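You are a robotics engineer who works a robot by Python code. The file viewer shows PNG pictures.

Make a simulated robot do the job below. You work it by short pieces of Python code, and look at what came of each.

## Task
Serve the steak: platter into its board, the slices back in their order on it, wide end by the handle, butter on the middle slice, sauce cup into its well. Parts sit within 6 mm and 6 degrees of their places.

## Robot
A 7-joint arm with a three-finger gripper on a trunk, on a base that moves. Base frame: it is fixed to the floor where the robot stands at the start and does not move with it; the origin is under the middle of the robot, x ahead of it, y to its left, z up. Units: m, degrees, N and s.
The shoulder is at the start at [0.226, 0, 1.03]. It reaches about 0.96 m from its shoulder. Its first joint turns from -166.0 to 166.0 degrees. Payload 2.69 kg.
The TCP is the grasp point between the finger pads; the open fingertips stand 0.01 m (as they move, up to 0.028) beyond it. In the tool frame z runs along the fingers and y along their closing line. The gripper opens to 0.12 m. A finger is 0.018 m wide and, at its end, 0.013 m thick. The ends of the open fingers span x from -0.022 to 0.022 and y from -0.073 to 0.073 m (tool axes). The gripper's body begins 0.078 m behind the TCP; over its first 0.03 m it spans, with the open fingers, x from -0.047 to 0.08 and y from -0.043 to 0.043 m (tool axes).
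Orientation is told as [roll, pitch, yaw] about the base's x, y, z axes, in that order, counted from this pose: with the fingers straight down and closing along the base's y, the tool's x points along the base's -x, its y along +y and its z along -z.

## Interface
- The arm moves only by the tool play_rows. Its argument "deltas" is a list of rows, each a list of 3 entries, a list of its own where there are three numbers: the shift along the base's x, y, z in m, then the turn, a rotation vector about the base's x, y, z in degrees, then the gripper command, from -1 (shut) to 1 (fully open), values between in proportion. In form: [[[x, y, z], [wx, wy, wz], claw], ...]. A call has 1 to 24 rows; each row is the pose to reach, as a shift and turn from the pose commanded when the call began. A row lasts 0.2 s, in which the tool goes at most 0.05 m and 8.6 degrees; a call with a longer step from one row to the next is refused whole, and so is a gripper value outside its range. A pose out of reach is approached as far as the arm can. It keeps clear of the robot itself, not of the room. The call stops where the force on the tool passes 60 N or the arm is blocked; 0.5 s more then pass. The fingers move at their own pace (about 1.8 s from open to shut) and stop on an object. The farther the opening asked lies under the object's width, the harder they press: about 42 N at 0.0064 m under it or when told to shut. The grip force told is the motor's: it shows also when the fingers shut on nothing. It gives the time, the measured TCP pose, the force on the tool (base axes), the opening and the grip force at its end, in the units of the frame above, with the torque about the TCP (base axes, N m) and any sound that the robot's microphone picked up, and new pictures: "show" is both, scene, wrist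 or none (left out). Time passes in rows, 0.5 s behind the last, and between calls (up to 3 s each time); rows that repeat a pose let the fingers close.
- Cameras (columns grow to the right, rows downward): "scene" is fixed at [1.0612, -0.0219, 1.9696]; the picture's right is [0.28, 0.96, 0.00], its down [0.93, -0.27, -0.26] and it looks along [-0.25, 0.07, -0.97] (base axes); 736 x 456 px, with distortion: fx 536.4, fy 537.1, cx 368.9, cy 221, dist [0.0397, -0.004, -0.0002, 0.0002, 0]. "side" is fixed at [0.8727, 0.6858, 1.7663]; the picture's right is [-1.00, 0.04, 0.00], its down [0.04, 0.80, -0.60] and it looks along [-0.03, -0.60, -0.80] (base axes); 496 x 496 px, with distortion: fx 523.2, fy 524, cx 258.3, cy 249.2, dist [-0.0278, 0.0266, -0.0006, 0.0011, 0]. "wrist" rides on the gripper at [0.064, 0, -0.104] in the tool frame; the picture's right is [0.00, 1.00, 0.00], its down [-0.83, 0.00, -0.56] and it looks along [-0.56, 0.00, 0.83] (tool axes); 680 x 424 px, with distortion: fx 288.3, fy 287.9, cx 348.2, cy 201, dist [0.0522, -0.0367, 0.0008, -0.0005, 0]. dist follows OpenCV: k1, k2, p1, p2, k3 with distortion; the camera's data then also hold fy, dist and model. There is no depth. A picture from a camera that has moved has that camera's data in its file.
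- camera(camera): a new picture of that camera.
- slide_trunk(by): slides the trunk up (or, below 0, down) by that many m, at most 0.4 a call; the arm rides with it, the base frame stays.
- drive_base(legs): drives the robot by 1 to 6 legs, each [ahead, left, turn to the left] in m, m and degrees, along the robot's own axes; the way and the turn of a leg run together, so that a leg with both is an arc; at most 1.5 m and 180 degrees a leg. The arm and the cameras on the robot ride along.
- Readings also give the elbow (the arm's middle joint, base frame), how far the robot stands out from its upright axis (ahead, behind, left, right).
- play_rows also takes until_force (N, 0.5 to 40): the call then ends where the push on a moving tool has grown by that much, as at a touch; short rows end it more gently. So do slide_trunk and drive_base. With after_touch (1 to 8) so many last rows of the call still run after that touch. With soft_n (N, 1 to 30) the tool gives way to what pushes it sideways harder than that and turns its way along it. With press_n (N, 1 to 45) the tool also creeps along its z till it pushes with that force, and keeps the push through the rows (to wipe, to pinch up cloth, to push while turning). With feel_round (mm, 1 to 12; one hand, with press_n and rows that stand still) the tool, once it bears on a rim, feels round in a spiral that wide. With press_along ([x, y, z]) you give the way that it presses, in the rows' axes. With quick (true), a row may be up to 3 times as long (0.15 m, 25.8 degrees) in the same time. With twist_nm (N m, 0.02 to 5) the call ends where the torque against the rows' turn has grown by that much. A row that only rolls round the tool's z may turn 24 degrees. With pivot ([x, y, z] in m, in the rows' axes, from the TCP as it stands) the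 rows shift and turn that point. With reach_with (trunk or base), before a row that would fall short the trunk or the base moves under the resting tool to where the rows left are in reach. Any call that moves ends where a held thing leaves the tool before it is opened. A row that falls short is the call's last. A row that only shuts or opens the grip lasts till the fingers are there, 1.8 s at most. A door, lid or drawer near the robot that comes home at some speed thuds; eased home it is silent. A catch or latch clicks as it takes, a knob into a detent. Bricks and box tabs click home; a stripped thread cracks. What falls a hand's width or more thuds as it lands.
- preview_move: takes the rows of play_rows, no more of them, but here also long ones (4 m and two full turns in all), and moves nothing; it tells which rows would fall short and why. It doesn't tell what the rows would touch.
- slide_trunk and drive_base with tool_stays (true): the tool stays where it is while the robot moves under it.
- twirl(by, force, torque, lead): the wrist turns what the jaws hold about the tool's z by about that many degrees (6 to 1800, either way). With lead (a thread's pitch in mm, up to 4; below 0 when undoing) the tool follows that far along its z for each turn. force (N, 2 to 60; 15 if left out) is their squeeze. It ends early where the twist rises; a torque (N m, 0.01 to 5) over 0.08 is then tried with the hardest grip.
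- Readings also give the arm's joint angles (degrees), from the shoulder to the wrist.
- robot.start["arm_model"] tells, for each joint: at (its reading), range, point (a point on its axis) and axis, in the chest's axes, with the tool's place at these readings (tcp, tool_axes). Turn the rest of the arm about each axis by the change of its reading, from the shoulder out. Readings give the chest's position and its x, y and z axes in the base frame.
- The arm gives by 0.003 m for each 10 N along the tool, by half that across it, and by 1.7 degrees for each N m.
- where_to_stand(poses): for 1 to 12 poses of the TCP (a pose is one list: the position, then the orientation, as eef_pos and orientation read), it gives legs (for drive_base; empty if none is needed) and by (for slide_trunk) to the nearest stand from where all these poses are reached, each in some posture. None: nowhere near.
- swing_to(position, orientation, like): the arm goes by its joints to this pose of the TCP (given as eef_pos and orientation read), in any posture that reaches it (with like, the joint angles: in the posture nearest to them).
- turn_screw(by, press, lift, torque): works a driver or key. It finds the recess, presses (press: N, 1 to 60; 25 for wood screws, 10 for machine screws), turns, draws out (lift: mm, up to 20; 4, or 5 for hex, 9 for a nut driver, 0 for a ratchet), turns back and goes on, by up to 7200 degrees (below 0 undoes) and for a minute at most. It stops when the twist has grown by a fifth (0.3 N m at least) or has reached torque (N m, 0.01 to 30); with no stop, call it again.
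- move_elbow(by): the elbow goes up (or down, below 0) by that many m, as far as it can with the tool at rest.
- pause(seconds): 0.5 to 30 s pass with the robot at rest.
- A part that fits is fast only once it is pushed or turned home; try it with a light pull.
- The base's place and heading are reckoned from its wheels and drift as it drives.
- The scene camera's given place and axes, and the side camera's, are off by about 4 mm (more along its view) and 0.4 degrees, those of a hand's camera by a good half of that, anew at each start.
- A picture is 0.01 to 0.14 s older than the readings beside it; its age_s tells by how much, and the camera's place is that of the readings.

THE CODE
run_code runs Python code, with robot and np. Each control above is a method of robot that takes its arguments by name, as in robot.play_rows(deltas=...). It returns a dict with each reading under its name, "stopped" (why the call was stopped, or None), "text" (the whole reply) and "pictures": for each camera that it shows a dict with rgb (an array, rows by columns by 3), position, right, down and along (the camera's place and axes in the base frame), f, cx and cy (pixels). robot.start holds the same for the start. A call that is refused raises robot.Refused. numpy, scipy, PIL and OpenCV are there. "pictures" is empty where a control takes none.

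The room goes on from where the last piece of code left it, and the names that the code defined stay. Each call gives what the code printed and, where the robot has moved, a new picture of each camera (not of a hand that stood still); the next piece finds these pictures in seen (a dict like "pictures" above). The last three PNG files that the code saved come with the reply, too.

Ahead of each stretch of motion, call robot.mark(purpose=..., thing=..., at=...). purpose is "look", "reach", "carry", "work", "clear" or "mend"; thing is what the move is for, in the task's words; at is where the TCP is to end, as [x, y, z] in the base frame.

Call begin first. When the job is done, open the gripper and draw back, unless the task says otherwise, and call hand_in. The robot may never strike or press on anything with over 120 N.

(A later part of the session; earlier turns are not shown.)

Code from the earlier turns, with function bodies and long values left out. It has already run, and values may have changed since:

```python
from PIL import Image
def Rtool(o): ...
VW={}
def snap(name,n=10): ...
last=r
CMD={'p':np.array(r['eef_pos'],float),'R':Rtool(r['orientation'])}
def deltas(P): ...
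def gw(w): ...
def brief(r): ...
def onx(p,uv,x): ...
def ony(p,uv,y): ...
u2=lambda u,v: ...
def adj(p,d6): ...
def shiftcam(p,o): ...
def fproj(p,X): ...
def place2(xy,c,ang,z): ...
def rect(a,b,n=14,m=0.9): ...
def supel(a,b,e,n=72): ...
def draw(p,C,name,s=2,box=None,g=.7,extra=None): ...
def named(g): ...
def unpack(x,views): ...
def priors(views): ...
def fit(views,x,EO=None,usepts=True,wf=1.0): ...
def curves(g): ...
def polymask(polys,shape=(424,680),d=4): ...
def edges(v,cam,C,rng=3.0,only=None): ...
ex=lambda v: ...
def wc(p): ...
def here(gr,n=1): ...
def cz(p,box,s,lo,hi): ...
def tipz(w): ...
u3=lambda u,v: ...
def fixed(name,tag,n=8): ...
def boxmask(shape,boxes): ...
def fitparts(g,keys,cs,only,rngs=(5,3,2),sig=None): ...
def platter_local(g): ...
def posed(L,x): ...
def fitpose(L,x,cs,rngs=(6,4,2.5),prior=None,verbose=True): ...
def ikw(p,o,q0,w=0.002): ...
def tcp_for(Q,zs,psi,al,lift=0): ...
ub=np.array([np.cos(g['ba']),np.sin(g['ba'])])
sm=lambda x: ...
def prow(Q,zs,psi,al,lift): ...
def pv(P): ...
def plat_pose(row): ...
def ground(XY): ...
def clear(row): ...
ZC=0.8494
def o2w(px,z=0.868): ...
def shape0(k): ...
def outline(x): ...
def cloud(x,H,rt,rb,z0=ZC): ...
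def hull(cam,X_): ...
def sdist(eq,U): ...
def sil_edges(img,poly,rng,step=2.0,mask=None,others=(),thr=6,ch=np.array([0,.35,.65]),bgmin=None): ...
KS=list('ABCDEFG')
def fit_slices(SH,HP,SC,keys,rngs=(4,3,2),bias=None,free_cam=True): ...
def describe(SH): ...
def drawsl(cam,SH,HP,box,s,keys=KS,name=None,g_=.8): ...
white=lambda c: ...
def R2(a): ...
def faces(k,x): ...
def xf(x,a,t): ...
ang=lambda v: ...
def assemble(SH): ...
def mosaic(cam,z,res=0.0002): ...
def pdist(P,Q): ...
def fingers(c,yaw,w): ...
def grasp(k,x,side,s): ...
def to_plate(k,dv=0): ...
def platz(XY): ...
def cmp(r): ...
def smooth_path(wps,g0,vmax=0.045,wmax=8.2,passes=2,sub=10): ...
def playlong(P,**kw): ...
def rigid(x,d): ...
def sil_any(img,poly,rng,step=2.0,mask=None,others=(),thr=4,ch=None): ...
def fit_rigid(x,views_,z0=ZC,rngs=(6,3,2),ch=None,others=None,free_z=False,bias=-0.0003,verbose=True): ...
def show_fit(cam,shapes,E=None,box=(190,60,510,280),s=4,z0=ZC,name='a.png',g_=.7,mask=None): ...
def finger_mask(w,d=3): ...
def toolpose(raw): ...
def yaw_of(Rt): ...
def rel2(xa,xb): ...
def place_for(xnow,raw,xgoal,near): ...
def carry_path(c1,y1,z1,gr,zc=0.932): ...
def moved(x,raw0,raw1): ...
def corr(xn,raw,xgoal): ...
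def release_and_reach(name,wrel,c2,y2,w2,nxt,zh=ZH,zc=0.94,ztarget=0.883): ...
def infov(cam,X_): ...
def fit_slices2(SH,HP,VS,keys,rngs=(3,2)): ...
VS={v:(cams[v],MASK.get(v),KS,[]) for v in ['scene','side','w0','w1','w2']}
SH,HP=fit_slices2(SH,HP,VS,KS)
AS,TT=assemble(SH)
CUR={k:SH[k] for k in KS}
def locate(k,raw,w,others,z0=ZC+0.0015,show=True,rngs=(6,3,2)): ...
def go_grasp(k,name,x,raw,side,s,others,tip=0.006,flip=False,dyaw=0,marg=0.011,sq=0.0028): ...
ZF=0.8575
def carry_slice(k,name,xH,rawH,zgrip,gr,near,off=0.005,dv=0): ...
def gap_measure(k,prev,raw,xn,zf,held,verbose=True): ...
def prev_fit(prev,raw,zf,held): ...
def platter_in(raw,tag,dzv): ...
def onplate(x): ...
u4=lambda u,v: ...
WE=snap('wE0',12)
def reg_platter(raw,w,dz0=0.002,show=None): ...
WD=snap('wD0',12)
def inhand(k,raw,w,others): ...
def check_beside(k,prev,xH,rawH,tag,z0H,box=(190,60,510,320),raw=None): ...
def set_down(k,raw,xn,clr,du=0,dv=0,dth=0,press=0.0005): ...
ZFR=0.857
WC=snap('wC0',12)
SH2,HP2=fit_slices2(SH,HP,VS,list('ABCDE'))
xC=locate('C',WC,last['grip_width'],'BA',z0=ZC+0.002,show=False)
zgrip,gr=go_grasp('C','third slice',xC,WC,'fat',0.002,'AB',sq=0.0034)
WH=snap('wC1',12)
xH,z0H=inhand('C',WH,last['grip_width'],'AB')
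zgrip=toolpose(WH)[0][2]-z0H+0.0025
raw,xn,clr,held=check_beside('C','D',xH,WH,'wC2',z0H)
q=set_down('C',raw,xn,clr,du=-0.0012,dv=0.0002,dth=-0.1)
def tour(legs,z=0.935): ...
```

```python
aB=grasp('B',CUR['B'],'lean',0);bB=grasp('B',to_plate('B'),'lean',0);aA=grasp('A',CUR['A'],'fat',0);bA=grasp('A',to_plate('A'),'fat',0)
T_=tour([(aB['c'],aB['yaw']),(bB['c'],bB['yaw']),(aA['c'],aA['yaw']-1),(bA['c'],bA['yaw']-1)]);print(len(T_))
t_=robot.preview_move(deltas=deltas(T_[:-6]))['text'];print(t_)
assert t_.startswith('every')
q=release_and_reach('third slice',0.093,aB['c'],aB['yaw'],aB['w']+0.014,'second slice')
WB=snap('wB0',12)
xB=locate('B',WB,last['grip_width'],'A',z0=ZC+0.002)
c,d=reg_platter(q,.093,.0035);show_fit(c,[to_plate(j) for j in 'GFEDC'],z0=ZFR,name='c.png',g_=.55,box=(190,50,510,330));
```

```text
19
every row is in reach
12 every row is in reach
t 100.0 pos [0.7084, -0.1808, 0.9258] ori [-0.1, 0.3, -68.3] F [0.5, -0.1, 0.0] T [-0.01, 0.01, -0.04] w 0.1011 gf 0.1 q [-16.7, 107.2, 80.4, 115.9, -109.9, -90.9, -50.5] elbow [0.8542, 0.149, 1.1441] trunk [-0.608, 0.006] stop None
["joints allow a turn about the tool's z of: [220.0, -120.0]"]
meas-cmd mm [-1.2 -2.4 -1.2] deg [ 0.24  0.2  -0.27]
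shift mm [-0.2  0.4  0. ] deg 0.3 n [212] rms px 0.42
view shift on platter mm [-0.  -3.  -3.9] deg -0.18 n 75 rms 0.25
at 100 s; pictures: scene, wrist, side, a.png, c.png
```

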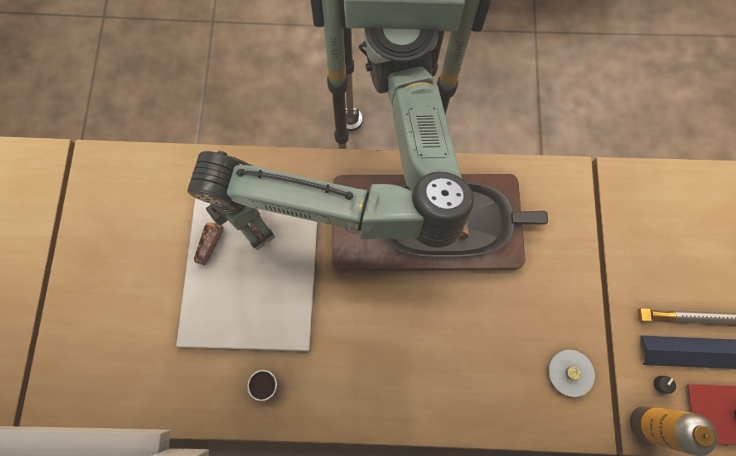

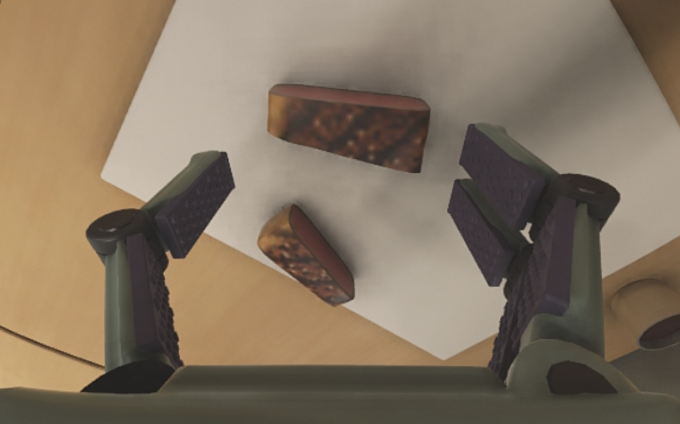

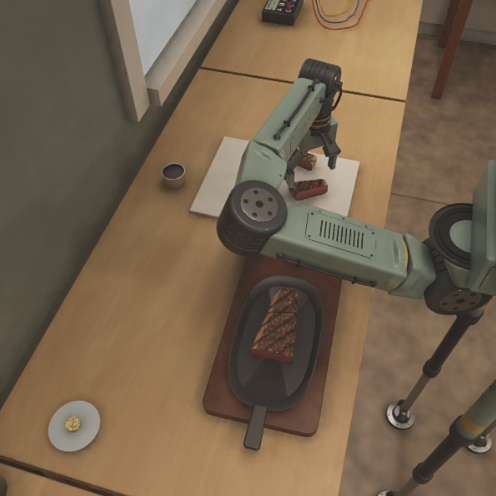

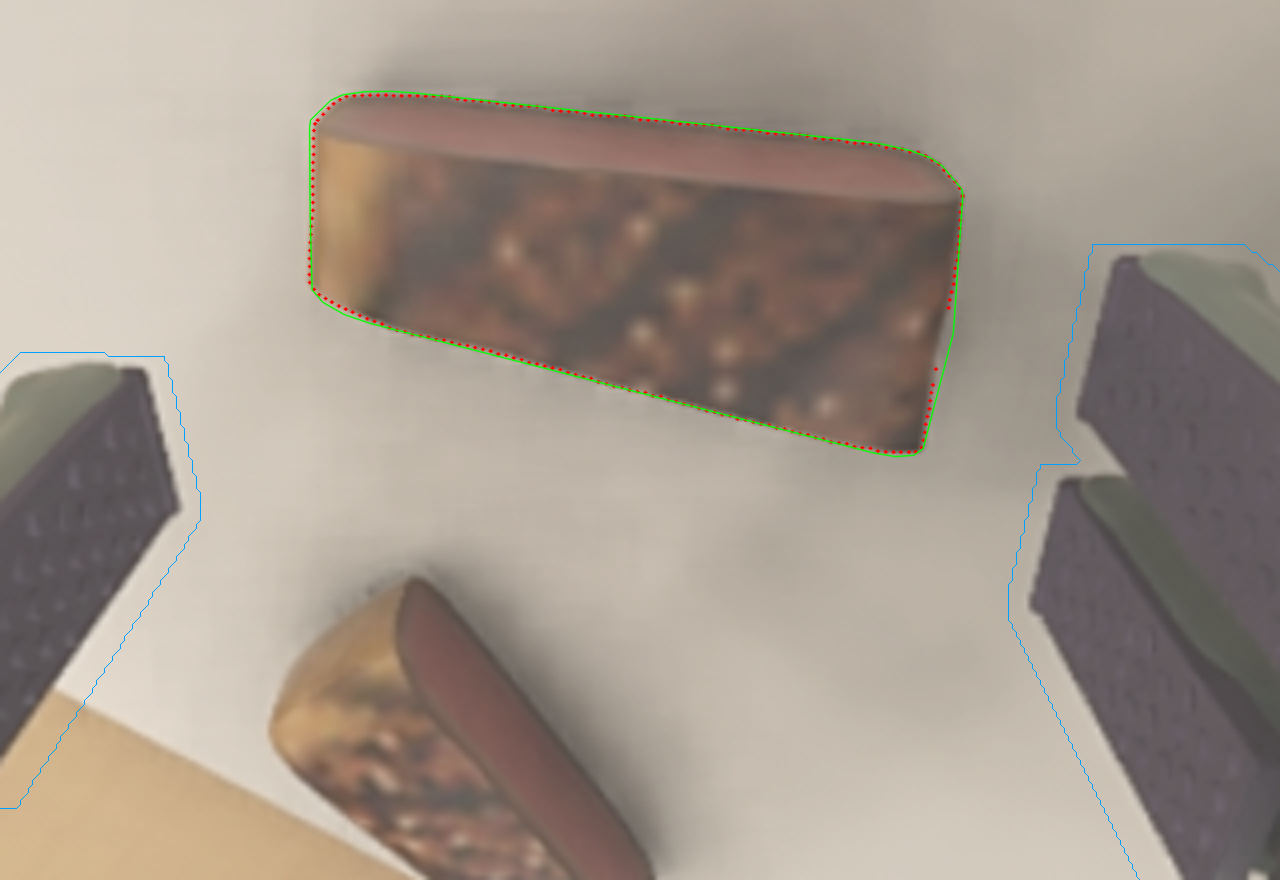

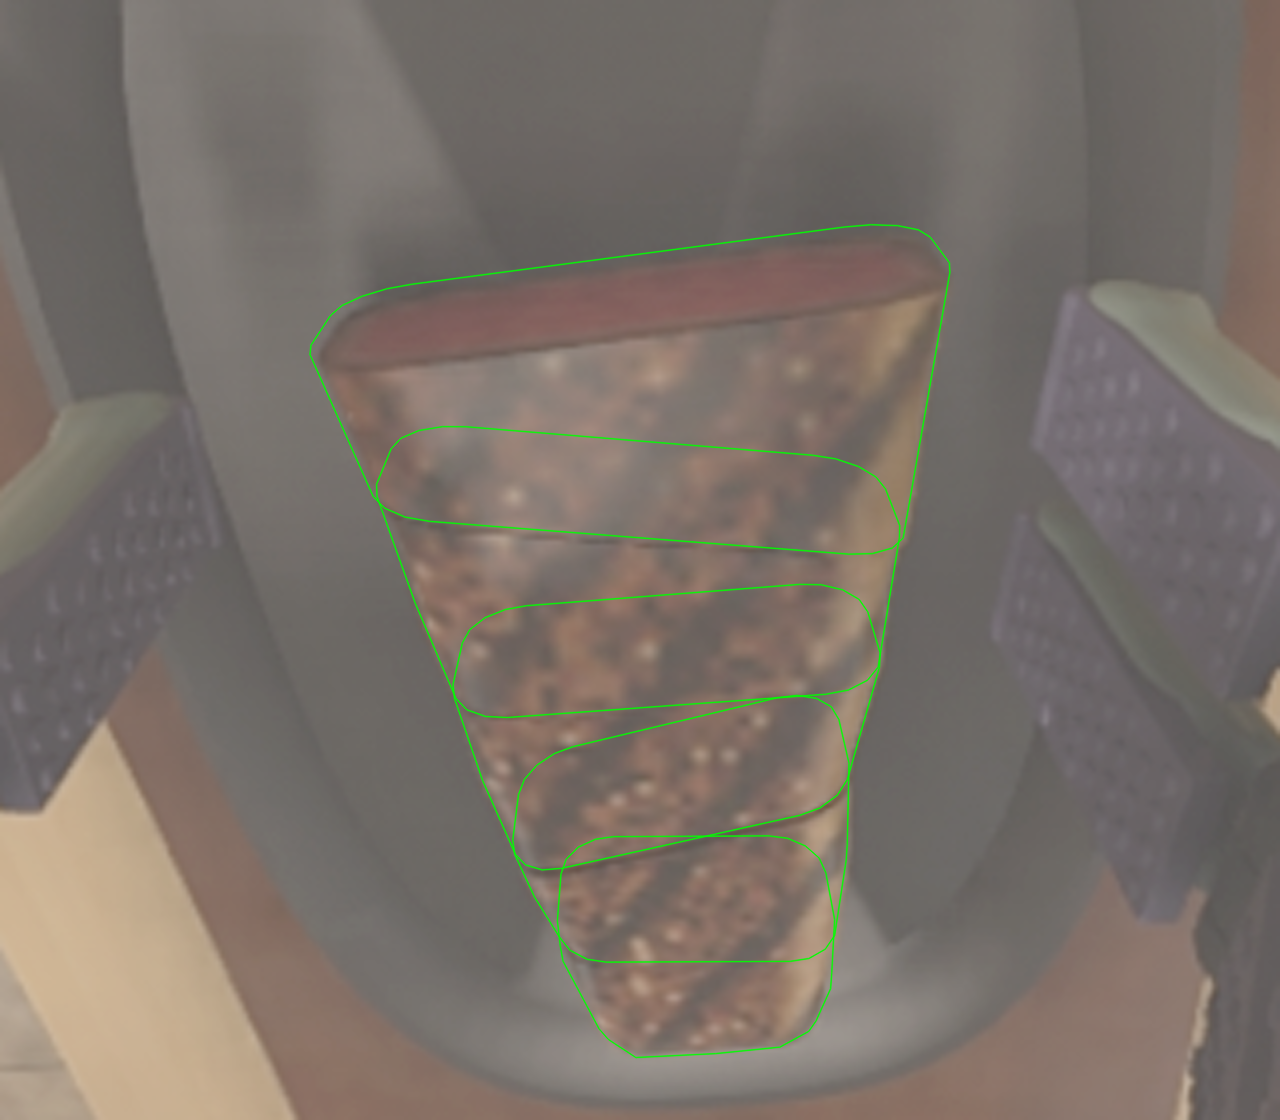

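```python
for D_ in (CUR,SH,AS): D_['B']=D_['B'].copy();D_['B'][8]=0.0002
xB=locate('B',WB,last['grip_width'],'A',z0=ZC+0.001,show=False);CUR['B']=xB
aB=grasp('B',xB,'lean',0);bB=grasp('B',to_plate('B'),'lean',0)
Pv=np.array([np.r_[aB['c']+(bB['c']-aB['c'])*f,0.932,0,0,aB['yaw']+(bB['yaw']-aB['yaw'])*f,0] for f in np.linspace(0,1,21)]+[np.r_[bB['c'],z,0,0,bB['yaw']+2,0] for z in(.91,.888)])
t_=pv(Pv);print(t_);assert t_.startswith('every')
zgrip,gr=go_grasp('B','second slice',xB,WB,'lean',0.0,'A',tip=0.0085,sq=0.0028)
WH=snap('wB1',12);xH,z0H=inhand('B',WH,last['grip_width'],'A')
```

```text
shift mm [0.  0.2 0. ] deg 0.3 n [218] rms px 0.65
every row is in reach
grasp {'c': array([ 0.7092, -0.1785]), 'yaw': np.float64(-67.7039), 'w': np.float64(0.0859), 'xc': np.float64(-0.006), 'span': array([-0.018,  0.018])} move mm [0.9 1.5] deg 0.6 [('A', np.float64(0.043))]
t 102.2 pos [0.71, -0.1776, 0.8808] ori [-0.2, 0.2, -67.8] F [-0.2, 0.1, -0.4] T [0.0, 0.02, 0.01] w 0.0888 gf 23.9 q [-17.0, 103.7, 84.8, 118.3, -104.8, -88.0, -51.7] elbow [0.8588, 0.152, 1.1197] trunk [-0.608, 0.006] stop None
['mean force: [-0.23, 0.13, 0.4]', "joints allow a turn about the tool's z of: [220.0, -120.0]"]
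meas-cmd mm [-0.6 -0.7  0.5] deg [ 0.11  0.26 -0.33]
shift mm [2.8 0.8 0.3] deg 0.1 n [208] rms px 0.32
at 102 s; pictures: scene, wrist, side, b.png
```

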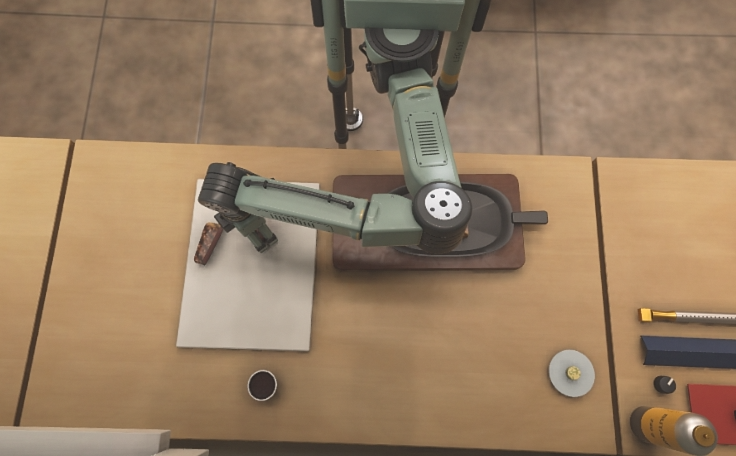

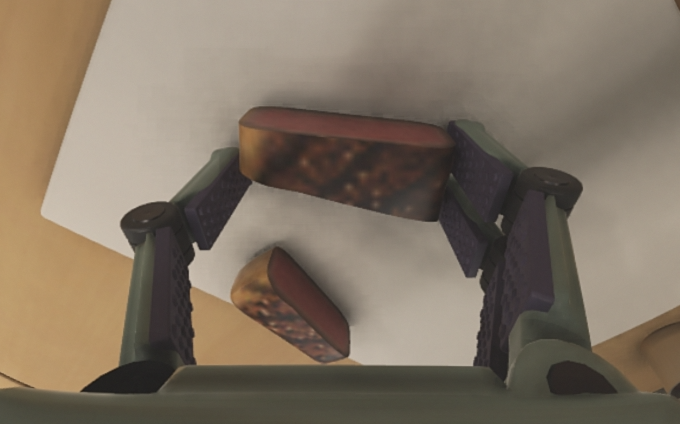

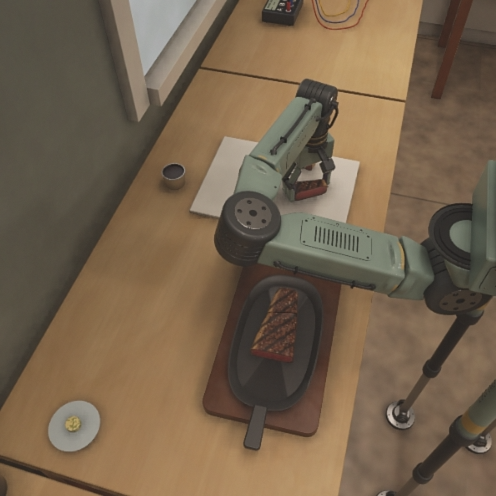

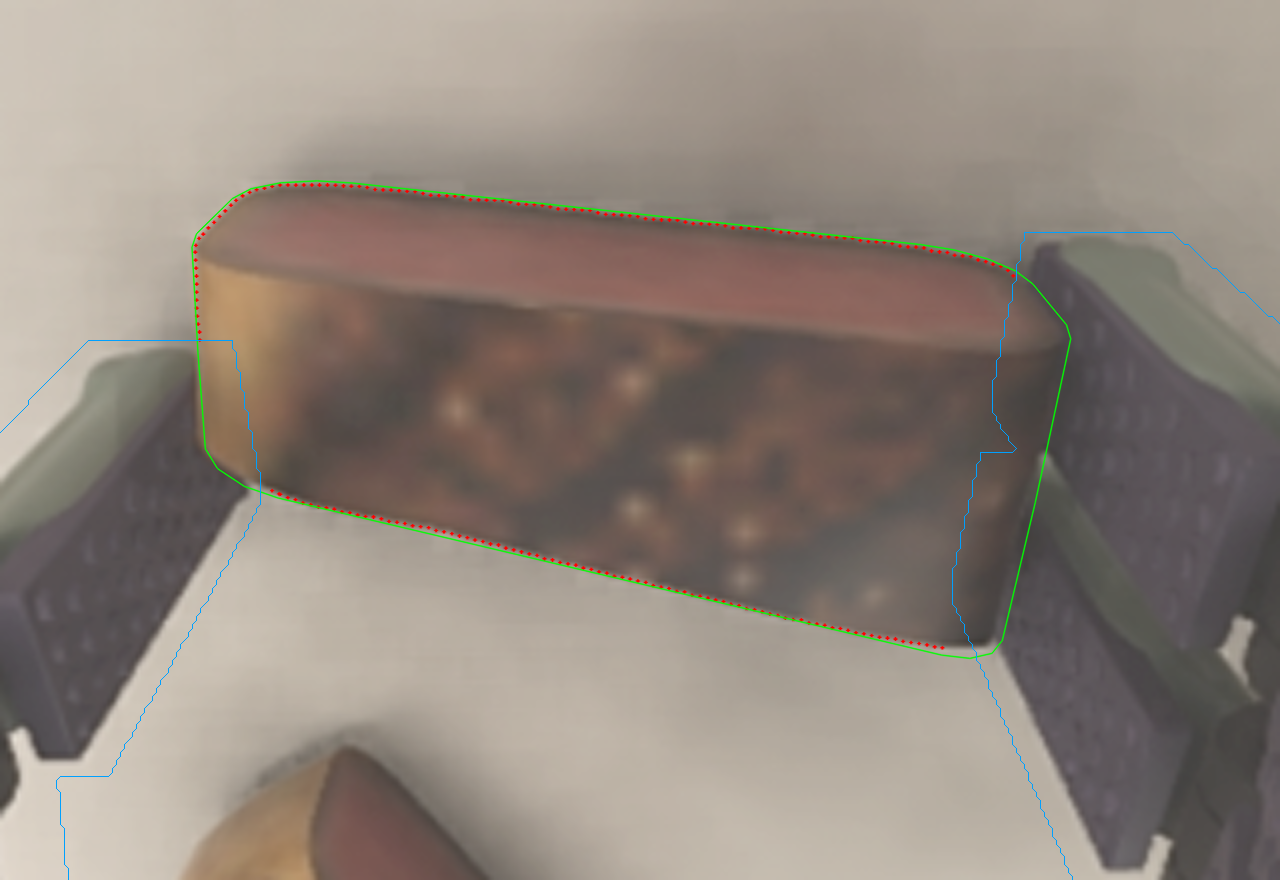

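```python
def carry_slice(k,name,xH,rawH,zgrip,gr,near,off=0.005,dv=0):
    cP,yP=place_for(xH,rawH,to_plate(k,dv),near);p0=CMD['p'].copy();y0=CMD['yaw'];zc=ZF+0.031+0.013+zgrip;z1=ZF+zgrip
    robot.mark(purpose='carry',thing=name,at=[*map(float,cP),float(z1)])
    c1=cP+off*ub;c2=cP+(off+0.004)*ub;L=np.linalg.norm(c2-p0[:2]);f=0.035/L;sg=np.sign(yP-y0)
    P=smooth_path([([*p0[:2],zc-0.012],y0+sg*6,gr,0.024),([*(p0[:2]+(c2-p0[:2])*f),zc],y0+sg*17),([*(c2-(c2-p0[:2])*f),zc],yP-sg*11),([*c2,zc-0.003],yP-sg*1,None,0.03),([*c1,z1+0.003],yP,None,0.018)],gr,wmax=8.5)
    t_=pv(P if len(P)<=24 else P[1::2]);print(len(P),yP,t_);assert t_.startswith('every')
    r=playlong(P);brief(r);cmp(r)
zgrip=toolpose(WH)[0][2]-z0H+0.0025;print(zgrip)
carry_slice('B','second slice',xH,WH,zgrip,gr,80,off=0.006)
raw,xn,clr,held=check_beside('B','C',xH,WH,'wB2',z0H,box=(190,0,510,260))
```

```text
0.03059885057982786
22 80.4474555315009 every row is in reach
t 107.0 pos [0.8284, 0.288, 0.892] ori [-0.1, 0.3, 80.1] F [-0.4, -0.5, -0.6] T [0.01, -0.03, -0.02] w 0.0888 gf 24.6 q [-103.8, 101.0, 77.5, 134.4, -106.7, -90.8, -129.9] elbow [0.5701, 0.5387, 1.1104] trunk [-0.608, 0.006] stop None
["joints allow a turn about the tool's z of: [300.0, -40.0]"]
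meas-cmd mm [-1.1  0.9  0.9] deg [-0.31 -0.05 -0.35]
view shift on platter mm [-1.2 -0.5 -3.6] deg 0.06 n 39 rms 0.12
over floor mm 2.0 held vs goal (platter axes, mm) [4.2 0.3] deg -0.25
held edge [-0.1 -0.4 -0.3 -0.2 -0.4 -0.2 -0.1 -0.  -0.2  1.8 -0.1] 
prev edge [ 7.8  7.6  7.7  7.7  7.5  7.4  7.5  7.3 12.  10.7 12. ] gap 7.9 mm, opens towards fat by 2.0 deg
at 107 s; pictures: scene, wrist, side, a.png
```

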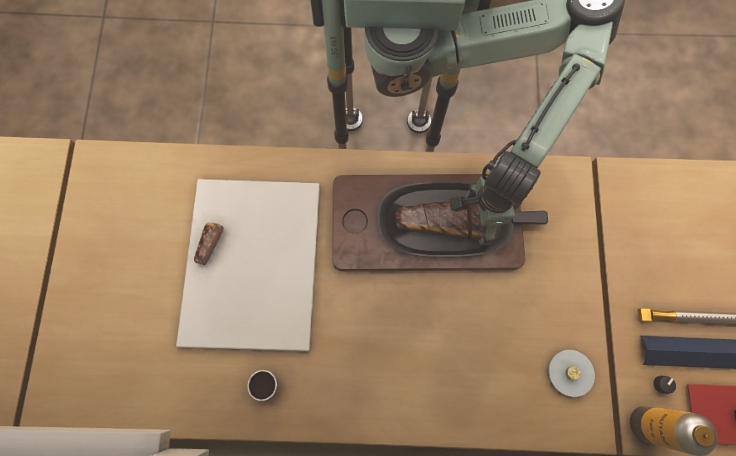

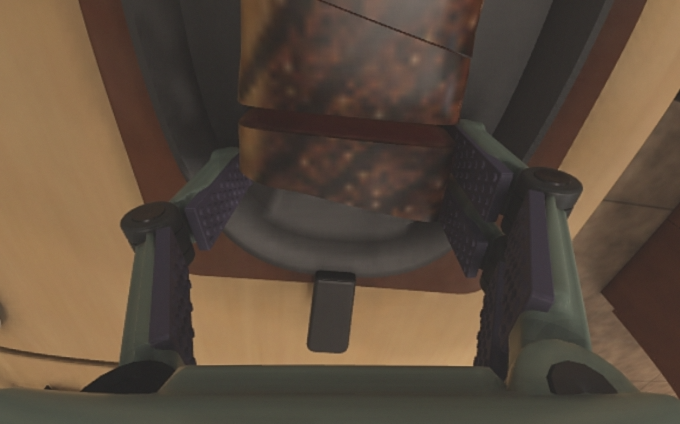

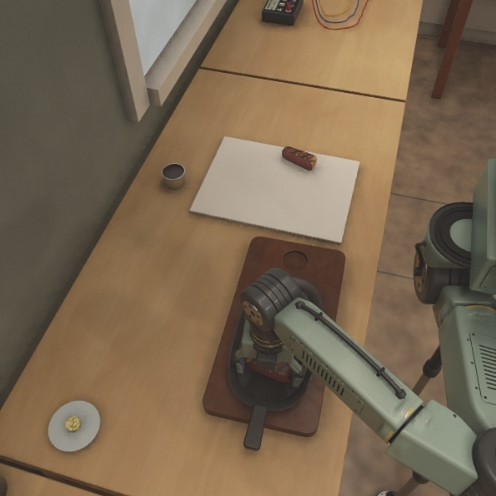

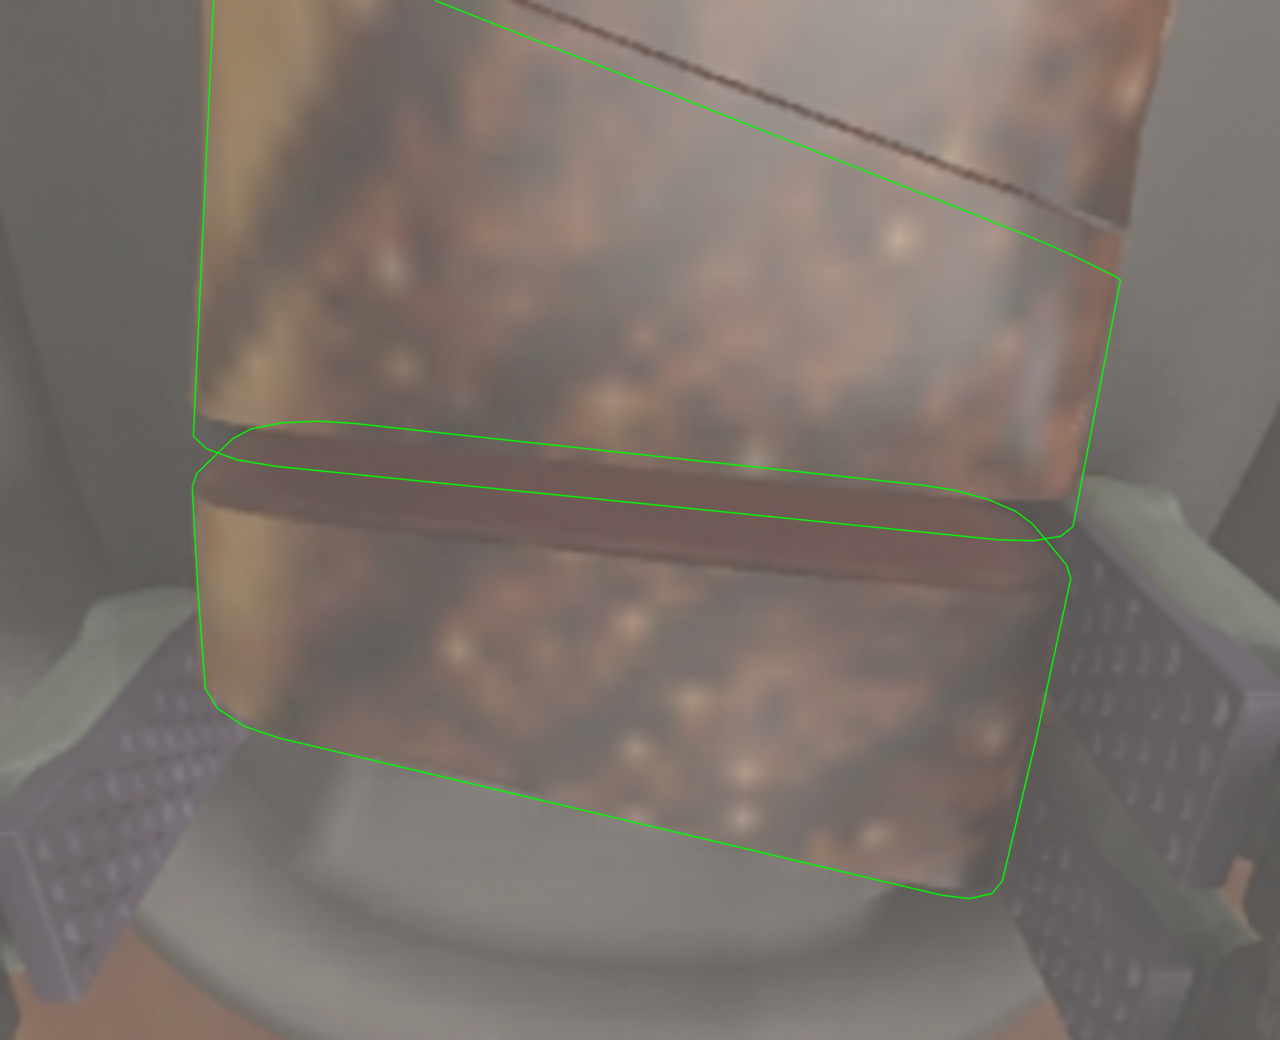

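```python
q=set_down('B',raw,xn,clr,du=-0.0030,dv=0.0003,dth=0.3)
Image.fromarray(draw(wc(q),{},None,4,(190,0,510,260),g=.55)).save('b.png')
assert abs(last['force'][2])<8 and last['grip_width']>0.086
aA=grasp('A',CUR['A'],'fat',0);print(aA)
q=release_and_reach('second slice',0.098,aA['c'],aA['yaw']-2,aA['w']+0.014,'wide end slice')
WA=snap('wA0',12)
xA=locate('A',WA,last['grip_width'],'',z0=ZC+0.002)
c,d=reg_platter(q,.098,.0035);show_fit(c,[to_plate(j) for j in 'CB'],z0=ZFR,name='c.png',g_=.55,box=(190,0,510,280));
```

```text
correction mm [-2.  -6.9] deg 0.55
t 107.9 pos [0.8272, 0.2807, 0.8898] ori [-0.1, 0.2, 80.6] F [-0.7, 0.7, -0.9] T [0.03, 0.0, 0.0] w 0.0888 gf 23.8 q [-103.1, 101.1, 77.6, 135.0, -106.7, -90.4, -131.6] elbow [0.5745, 0.5375, 1.1142] trunk [-0.608, 0.006] stop None
["joints allow a turn about the tool's z of: [310.0, -40.0]"]
{'c': array([ 0.7243, -0.2752]), 'yaw': np.float64(59.27319811438869), 'w': np.float64(0.09037354617820291), 'xc': np.float64(-0.0011592138034896937), 'span': (np.float64(-0.013198197482215783), np.float64(0.01319819748221576))}
14 every row is in reach
t 112.7 pos [0.7253, -0.275, 0.9273] ori [0.3, 0.0, 57.1] F [-0.1, 0.2, -0.9] T [0.0, -0.01, -0.01] w 0.1044 gf 0.0 q [-2.9, 111.8, 90.0, 96.9, -111.8, -87.5, -168.5] elbow [0.8237, 0.0723, 1.163] trunk [-0.608, 0.006] stop None
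["joints allow a turn about the tool's z of: [340.0, -10.0]"]
meas-cmd mm [1.  0.2 0.3] deg [ 0.16  0.25 -0.17]
shift mm [ 0.6  0.1 -0. ] deg 0.5 n [201] rms px 0.54
view shift on platter mm [-2.4 -0.3 -2.1] deg 0.06 n 42 rms 0.11
at 113 s; pictures: scene, wrist, side, b.png, a.png, c.png
```

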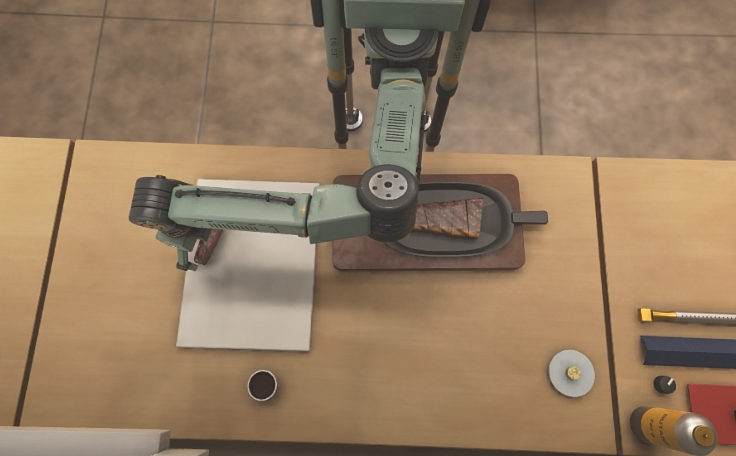

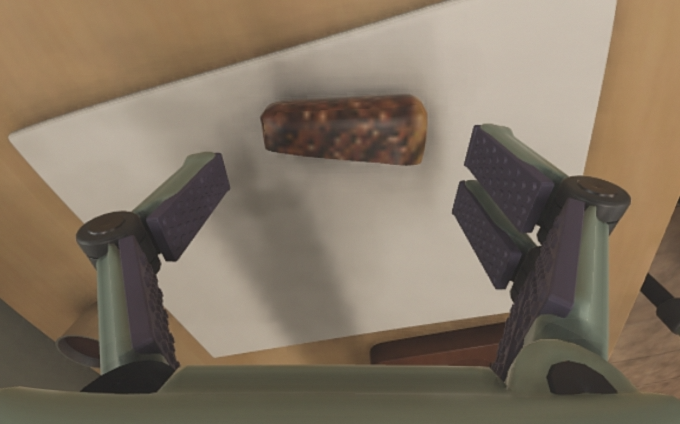

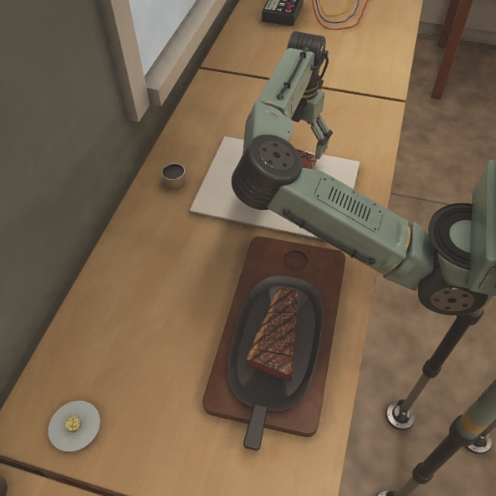

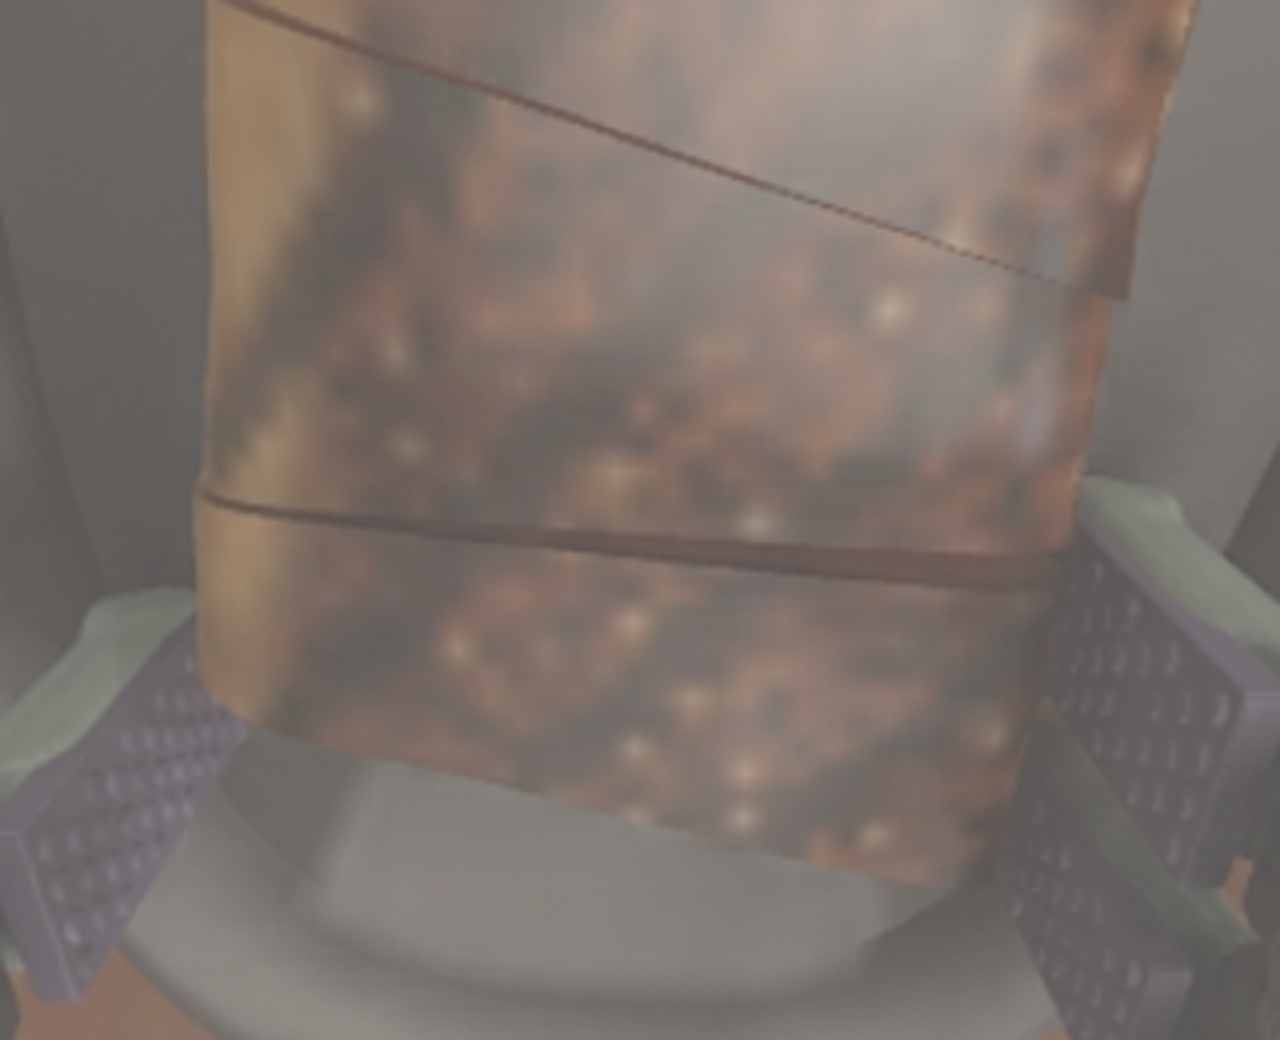

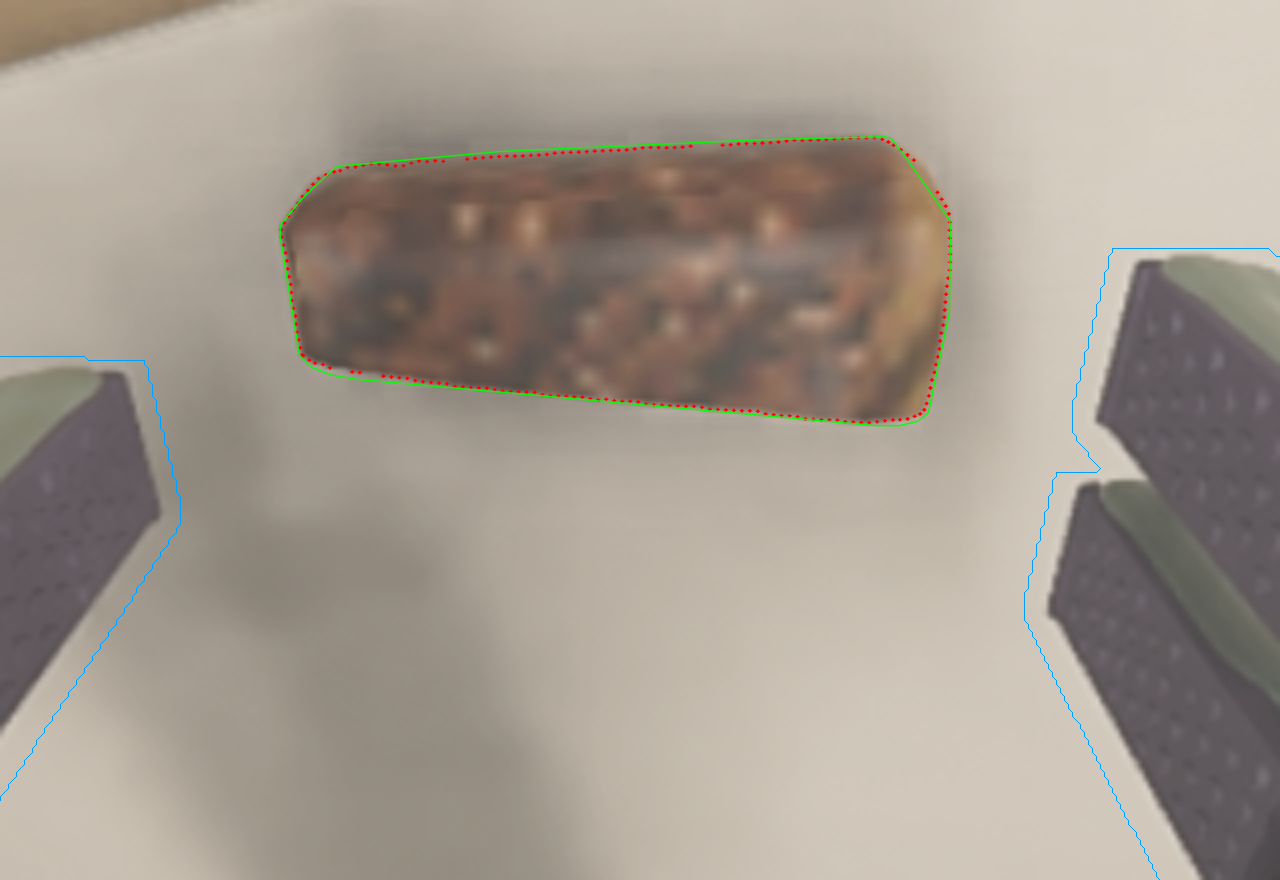

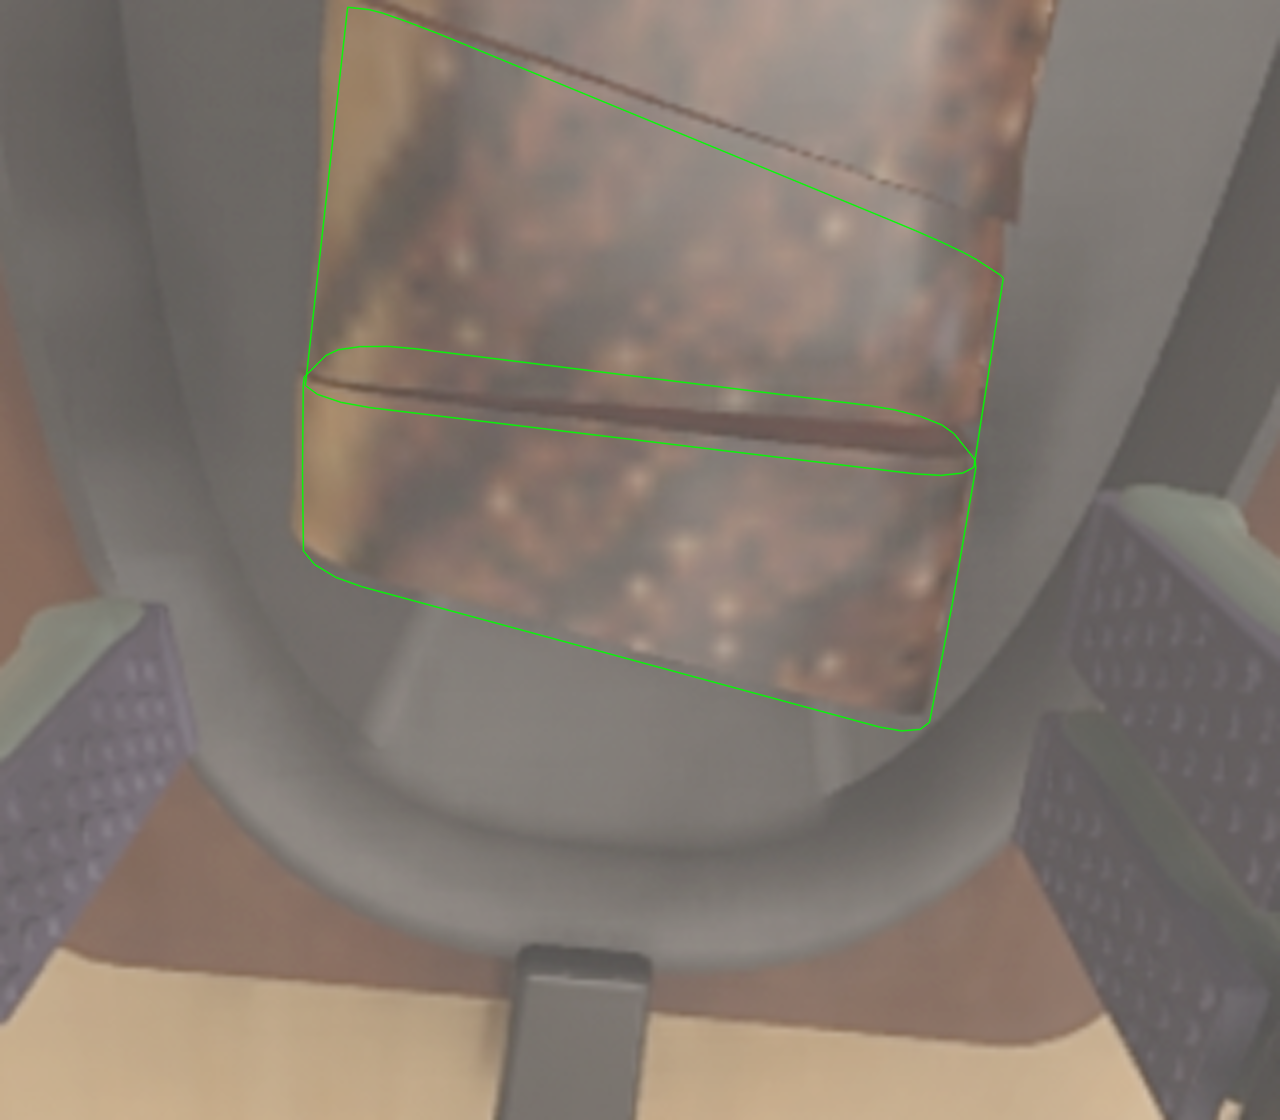

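```python
CUR['A']=xA
G_=grasp('A',xA,'fat',0.002);dyaw=min(0,57.0-G_['yaw']);print(G_['yaw'],dyaw)
Gp=grasp('A',to_plate('A'),'fat',0.002)
fg=fingers(Gp['c'],Gp['yaw']+dyaw,Gp['w']);print([pdist(f,outline(to_plate('B'))[0]) for f in fg],platz(np.concatenate(fg)).max())
zgrip,gr=go_grasp('A','wide end slice',xA,WA,'fat',0.002,'',tip=0.0145,dyaw=dyaw,sq=0.0018)
WH=snap('wA1',12);xH,z0H=inhand('A',WH,last['grip_width'],'')
```

```text
59.76782794890647 -2.767827948906472
[np.float64(0.00031401029472699626), np.float64(0.0007688779486652031)] 0.00816
grasp {'c': array([ 0.7239, -0.2767]), 'yaw': np.float64(59.7678), 'w': np.float64(0.0903), 'xc': np.float64(-0.0032), 'span': array([-0.0152,  0.0112])} move mm [-1.1 -1.7] deg -0.3 []
t 115.0 pos [0.7237, -0.2771, 0.8861] ori [0.0, 0.1, 56.7] F [0.4, 0.3, -0.5] T [-0.02, -0.01, 0.02] w 0.0925 gf 19.5 q [-2.5, 108.5, 92.7, 98.7, -108.0, -84.6, -169.4] elbow [0.8311, 0.0699, 1.1446] trunk [-0.608, 0.006] stop None
['mean force: [-0.08, -0.02, 0.0]', "joints allow a turn about the tool's z of: [340.0, -10.0]"]
meas-cmd mm [ 0.5 -0.2  0.9] deg [-0.08  0.05 -0.3 ]
shift mm [ 0.4  0.7 -0.2] deg -0.7 n [175] rms px 0.56
at 115 s; pictures: scene, wrist, side, b.png
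```

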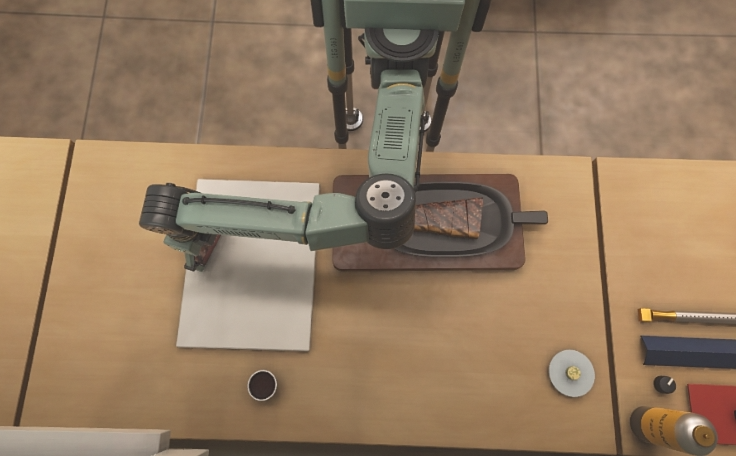

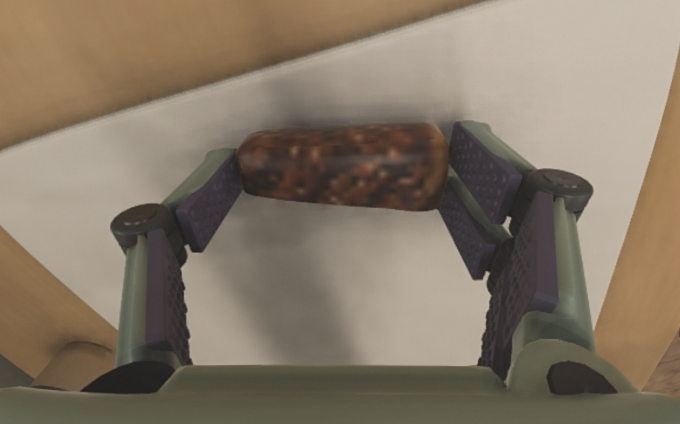

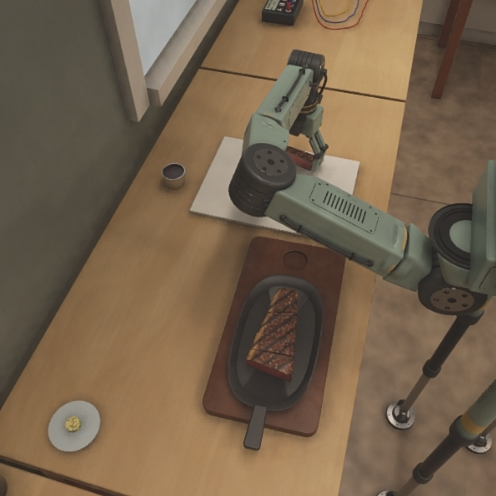

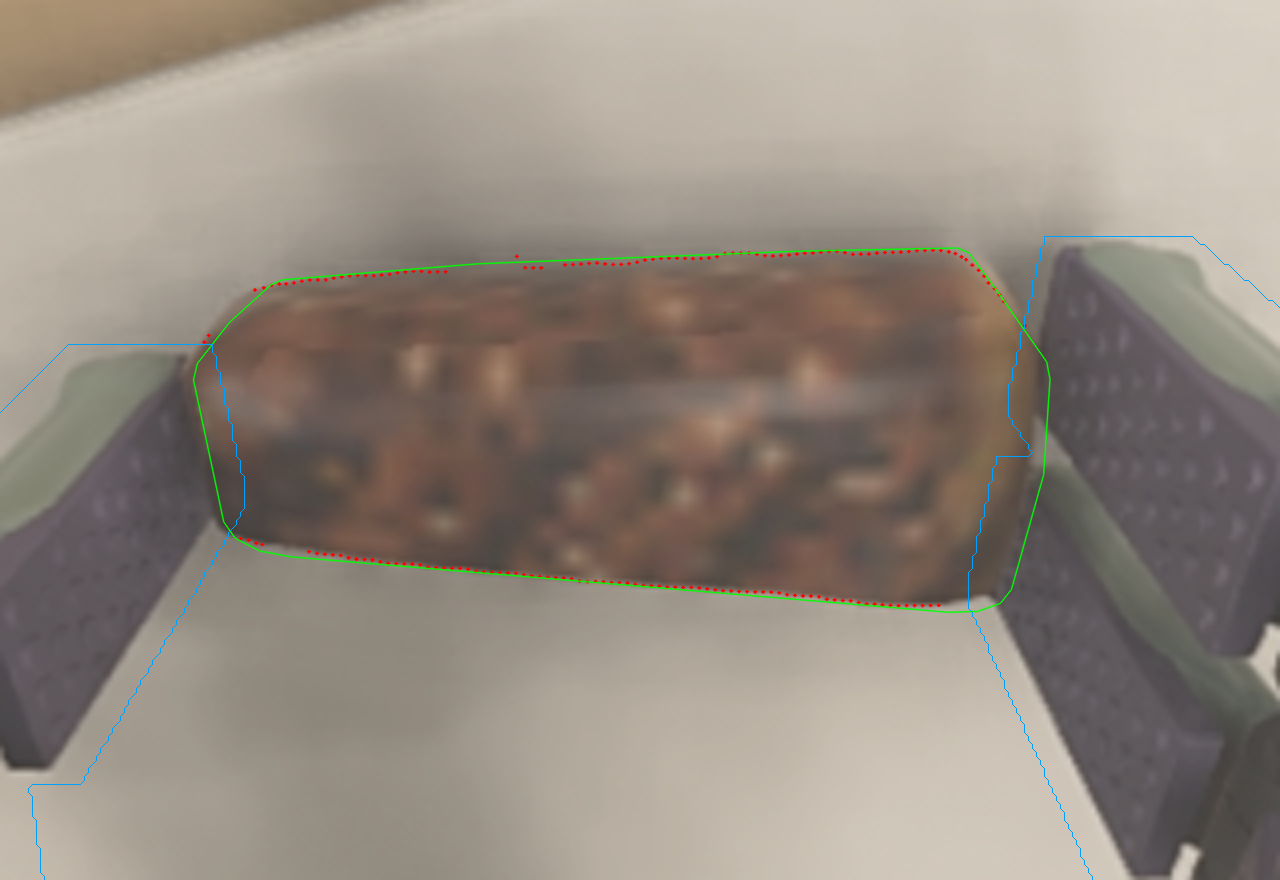

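```python
p_,Rt_=toolpose(WH);xH=rigid(xH,np.r_[-0.001*Rt_[:2,1],0])
zgrip=toolpose(WH)[0][2]-z0H+0.0025;print(zgrip)
carry_slice('A','wide end slice',xH,WH,zgrip,gr,-110,off=0.0035,dv=-0.0005)
raw,xn,clr,held=check_beside('A','B',xH,WH,'wA2',z0H)
```

```text
0.036021524648194136
24 -109.64260392331717 every row is in reach
t 120.3 pos [0.8306, 0.2997, 0.8963] ori [0.2, 0.1, -109.6] F [0.8, -0.3, -0.4] T [0.0, 0.03, -0.01] w 0.0925 gf 19.4 q [-103.8, 97.4, 74.9, 132.8, -105.6, -95.7, 61.1] elbow [0.5678, 0.5427, 1.0861] trunk [-0.608, 0.006] stop None
["joints allow a turn about the tool's z of: [110.0, -100.0]"]
meas-cmd mm [-1.8  1.1 -0.2] deg [ 0.03 -0.22  0.04]
view shift on platter mm [-0.6 -1.  -3.9] deg -0.09 n 51 rms 0.15
over floor mm 2.0 held vs goal (platter axes, mm) [ 3.4 -0.6] deg -0.16
held edge [-0.4 -0.3 -0.2 -0.1 -0.3 -0.1 -0.2 -0.2 -0.4 -0.4 -0.3] 
prev edge [ 4.5  4.6  6.8  4.4  4.5 11.1  4.5  4.6  4.3  4.4  4.5] gap 4.8 mm, opens towards fat by -0.2 deg
at 120 s; pictures: scene, wrist, side, a.png
```

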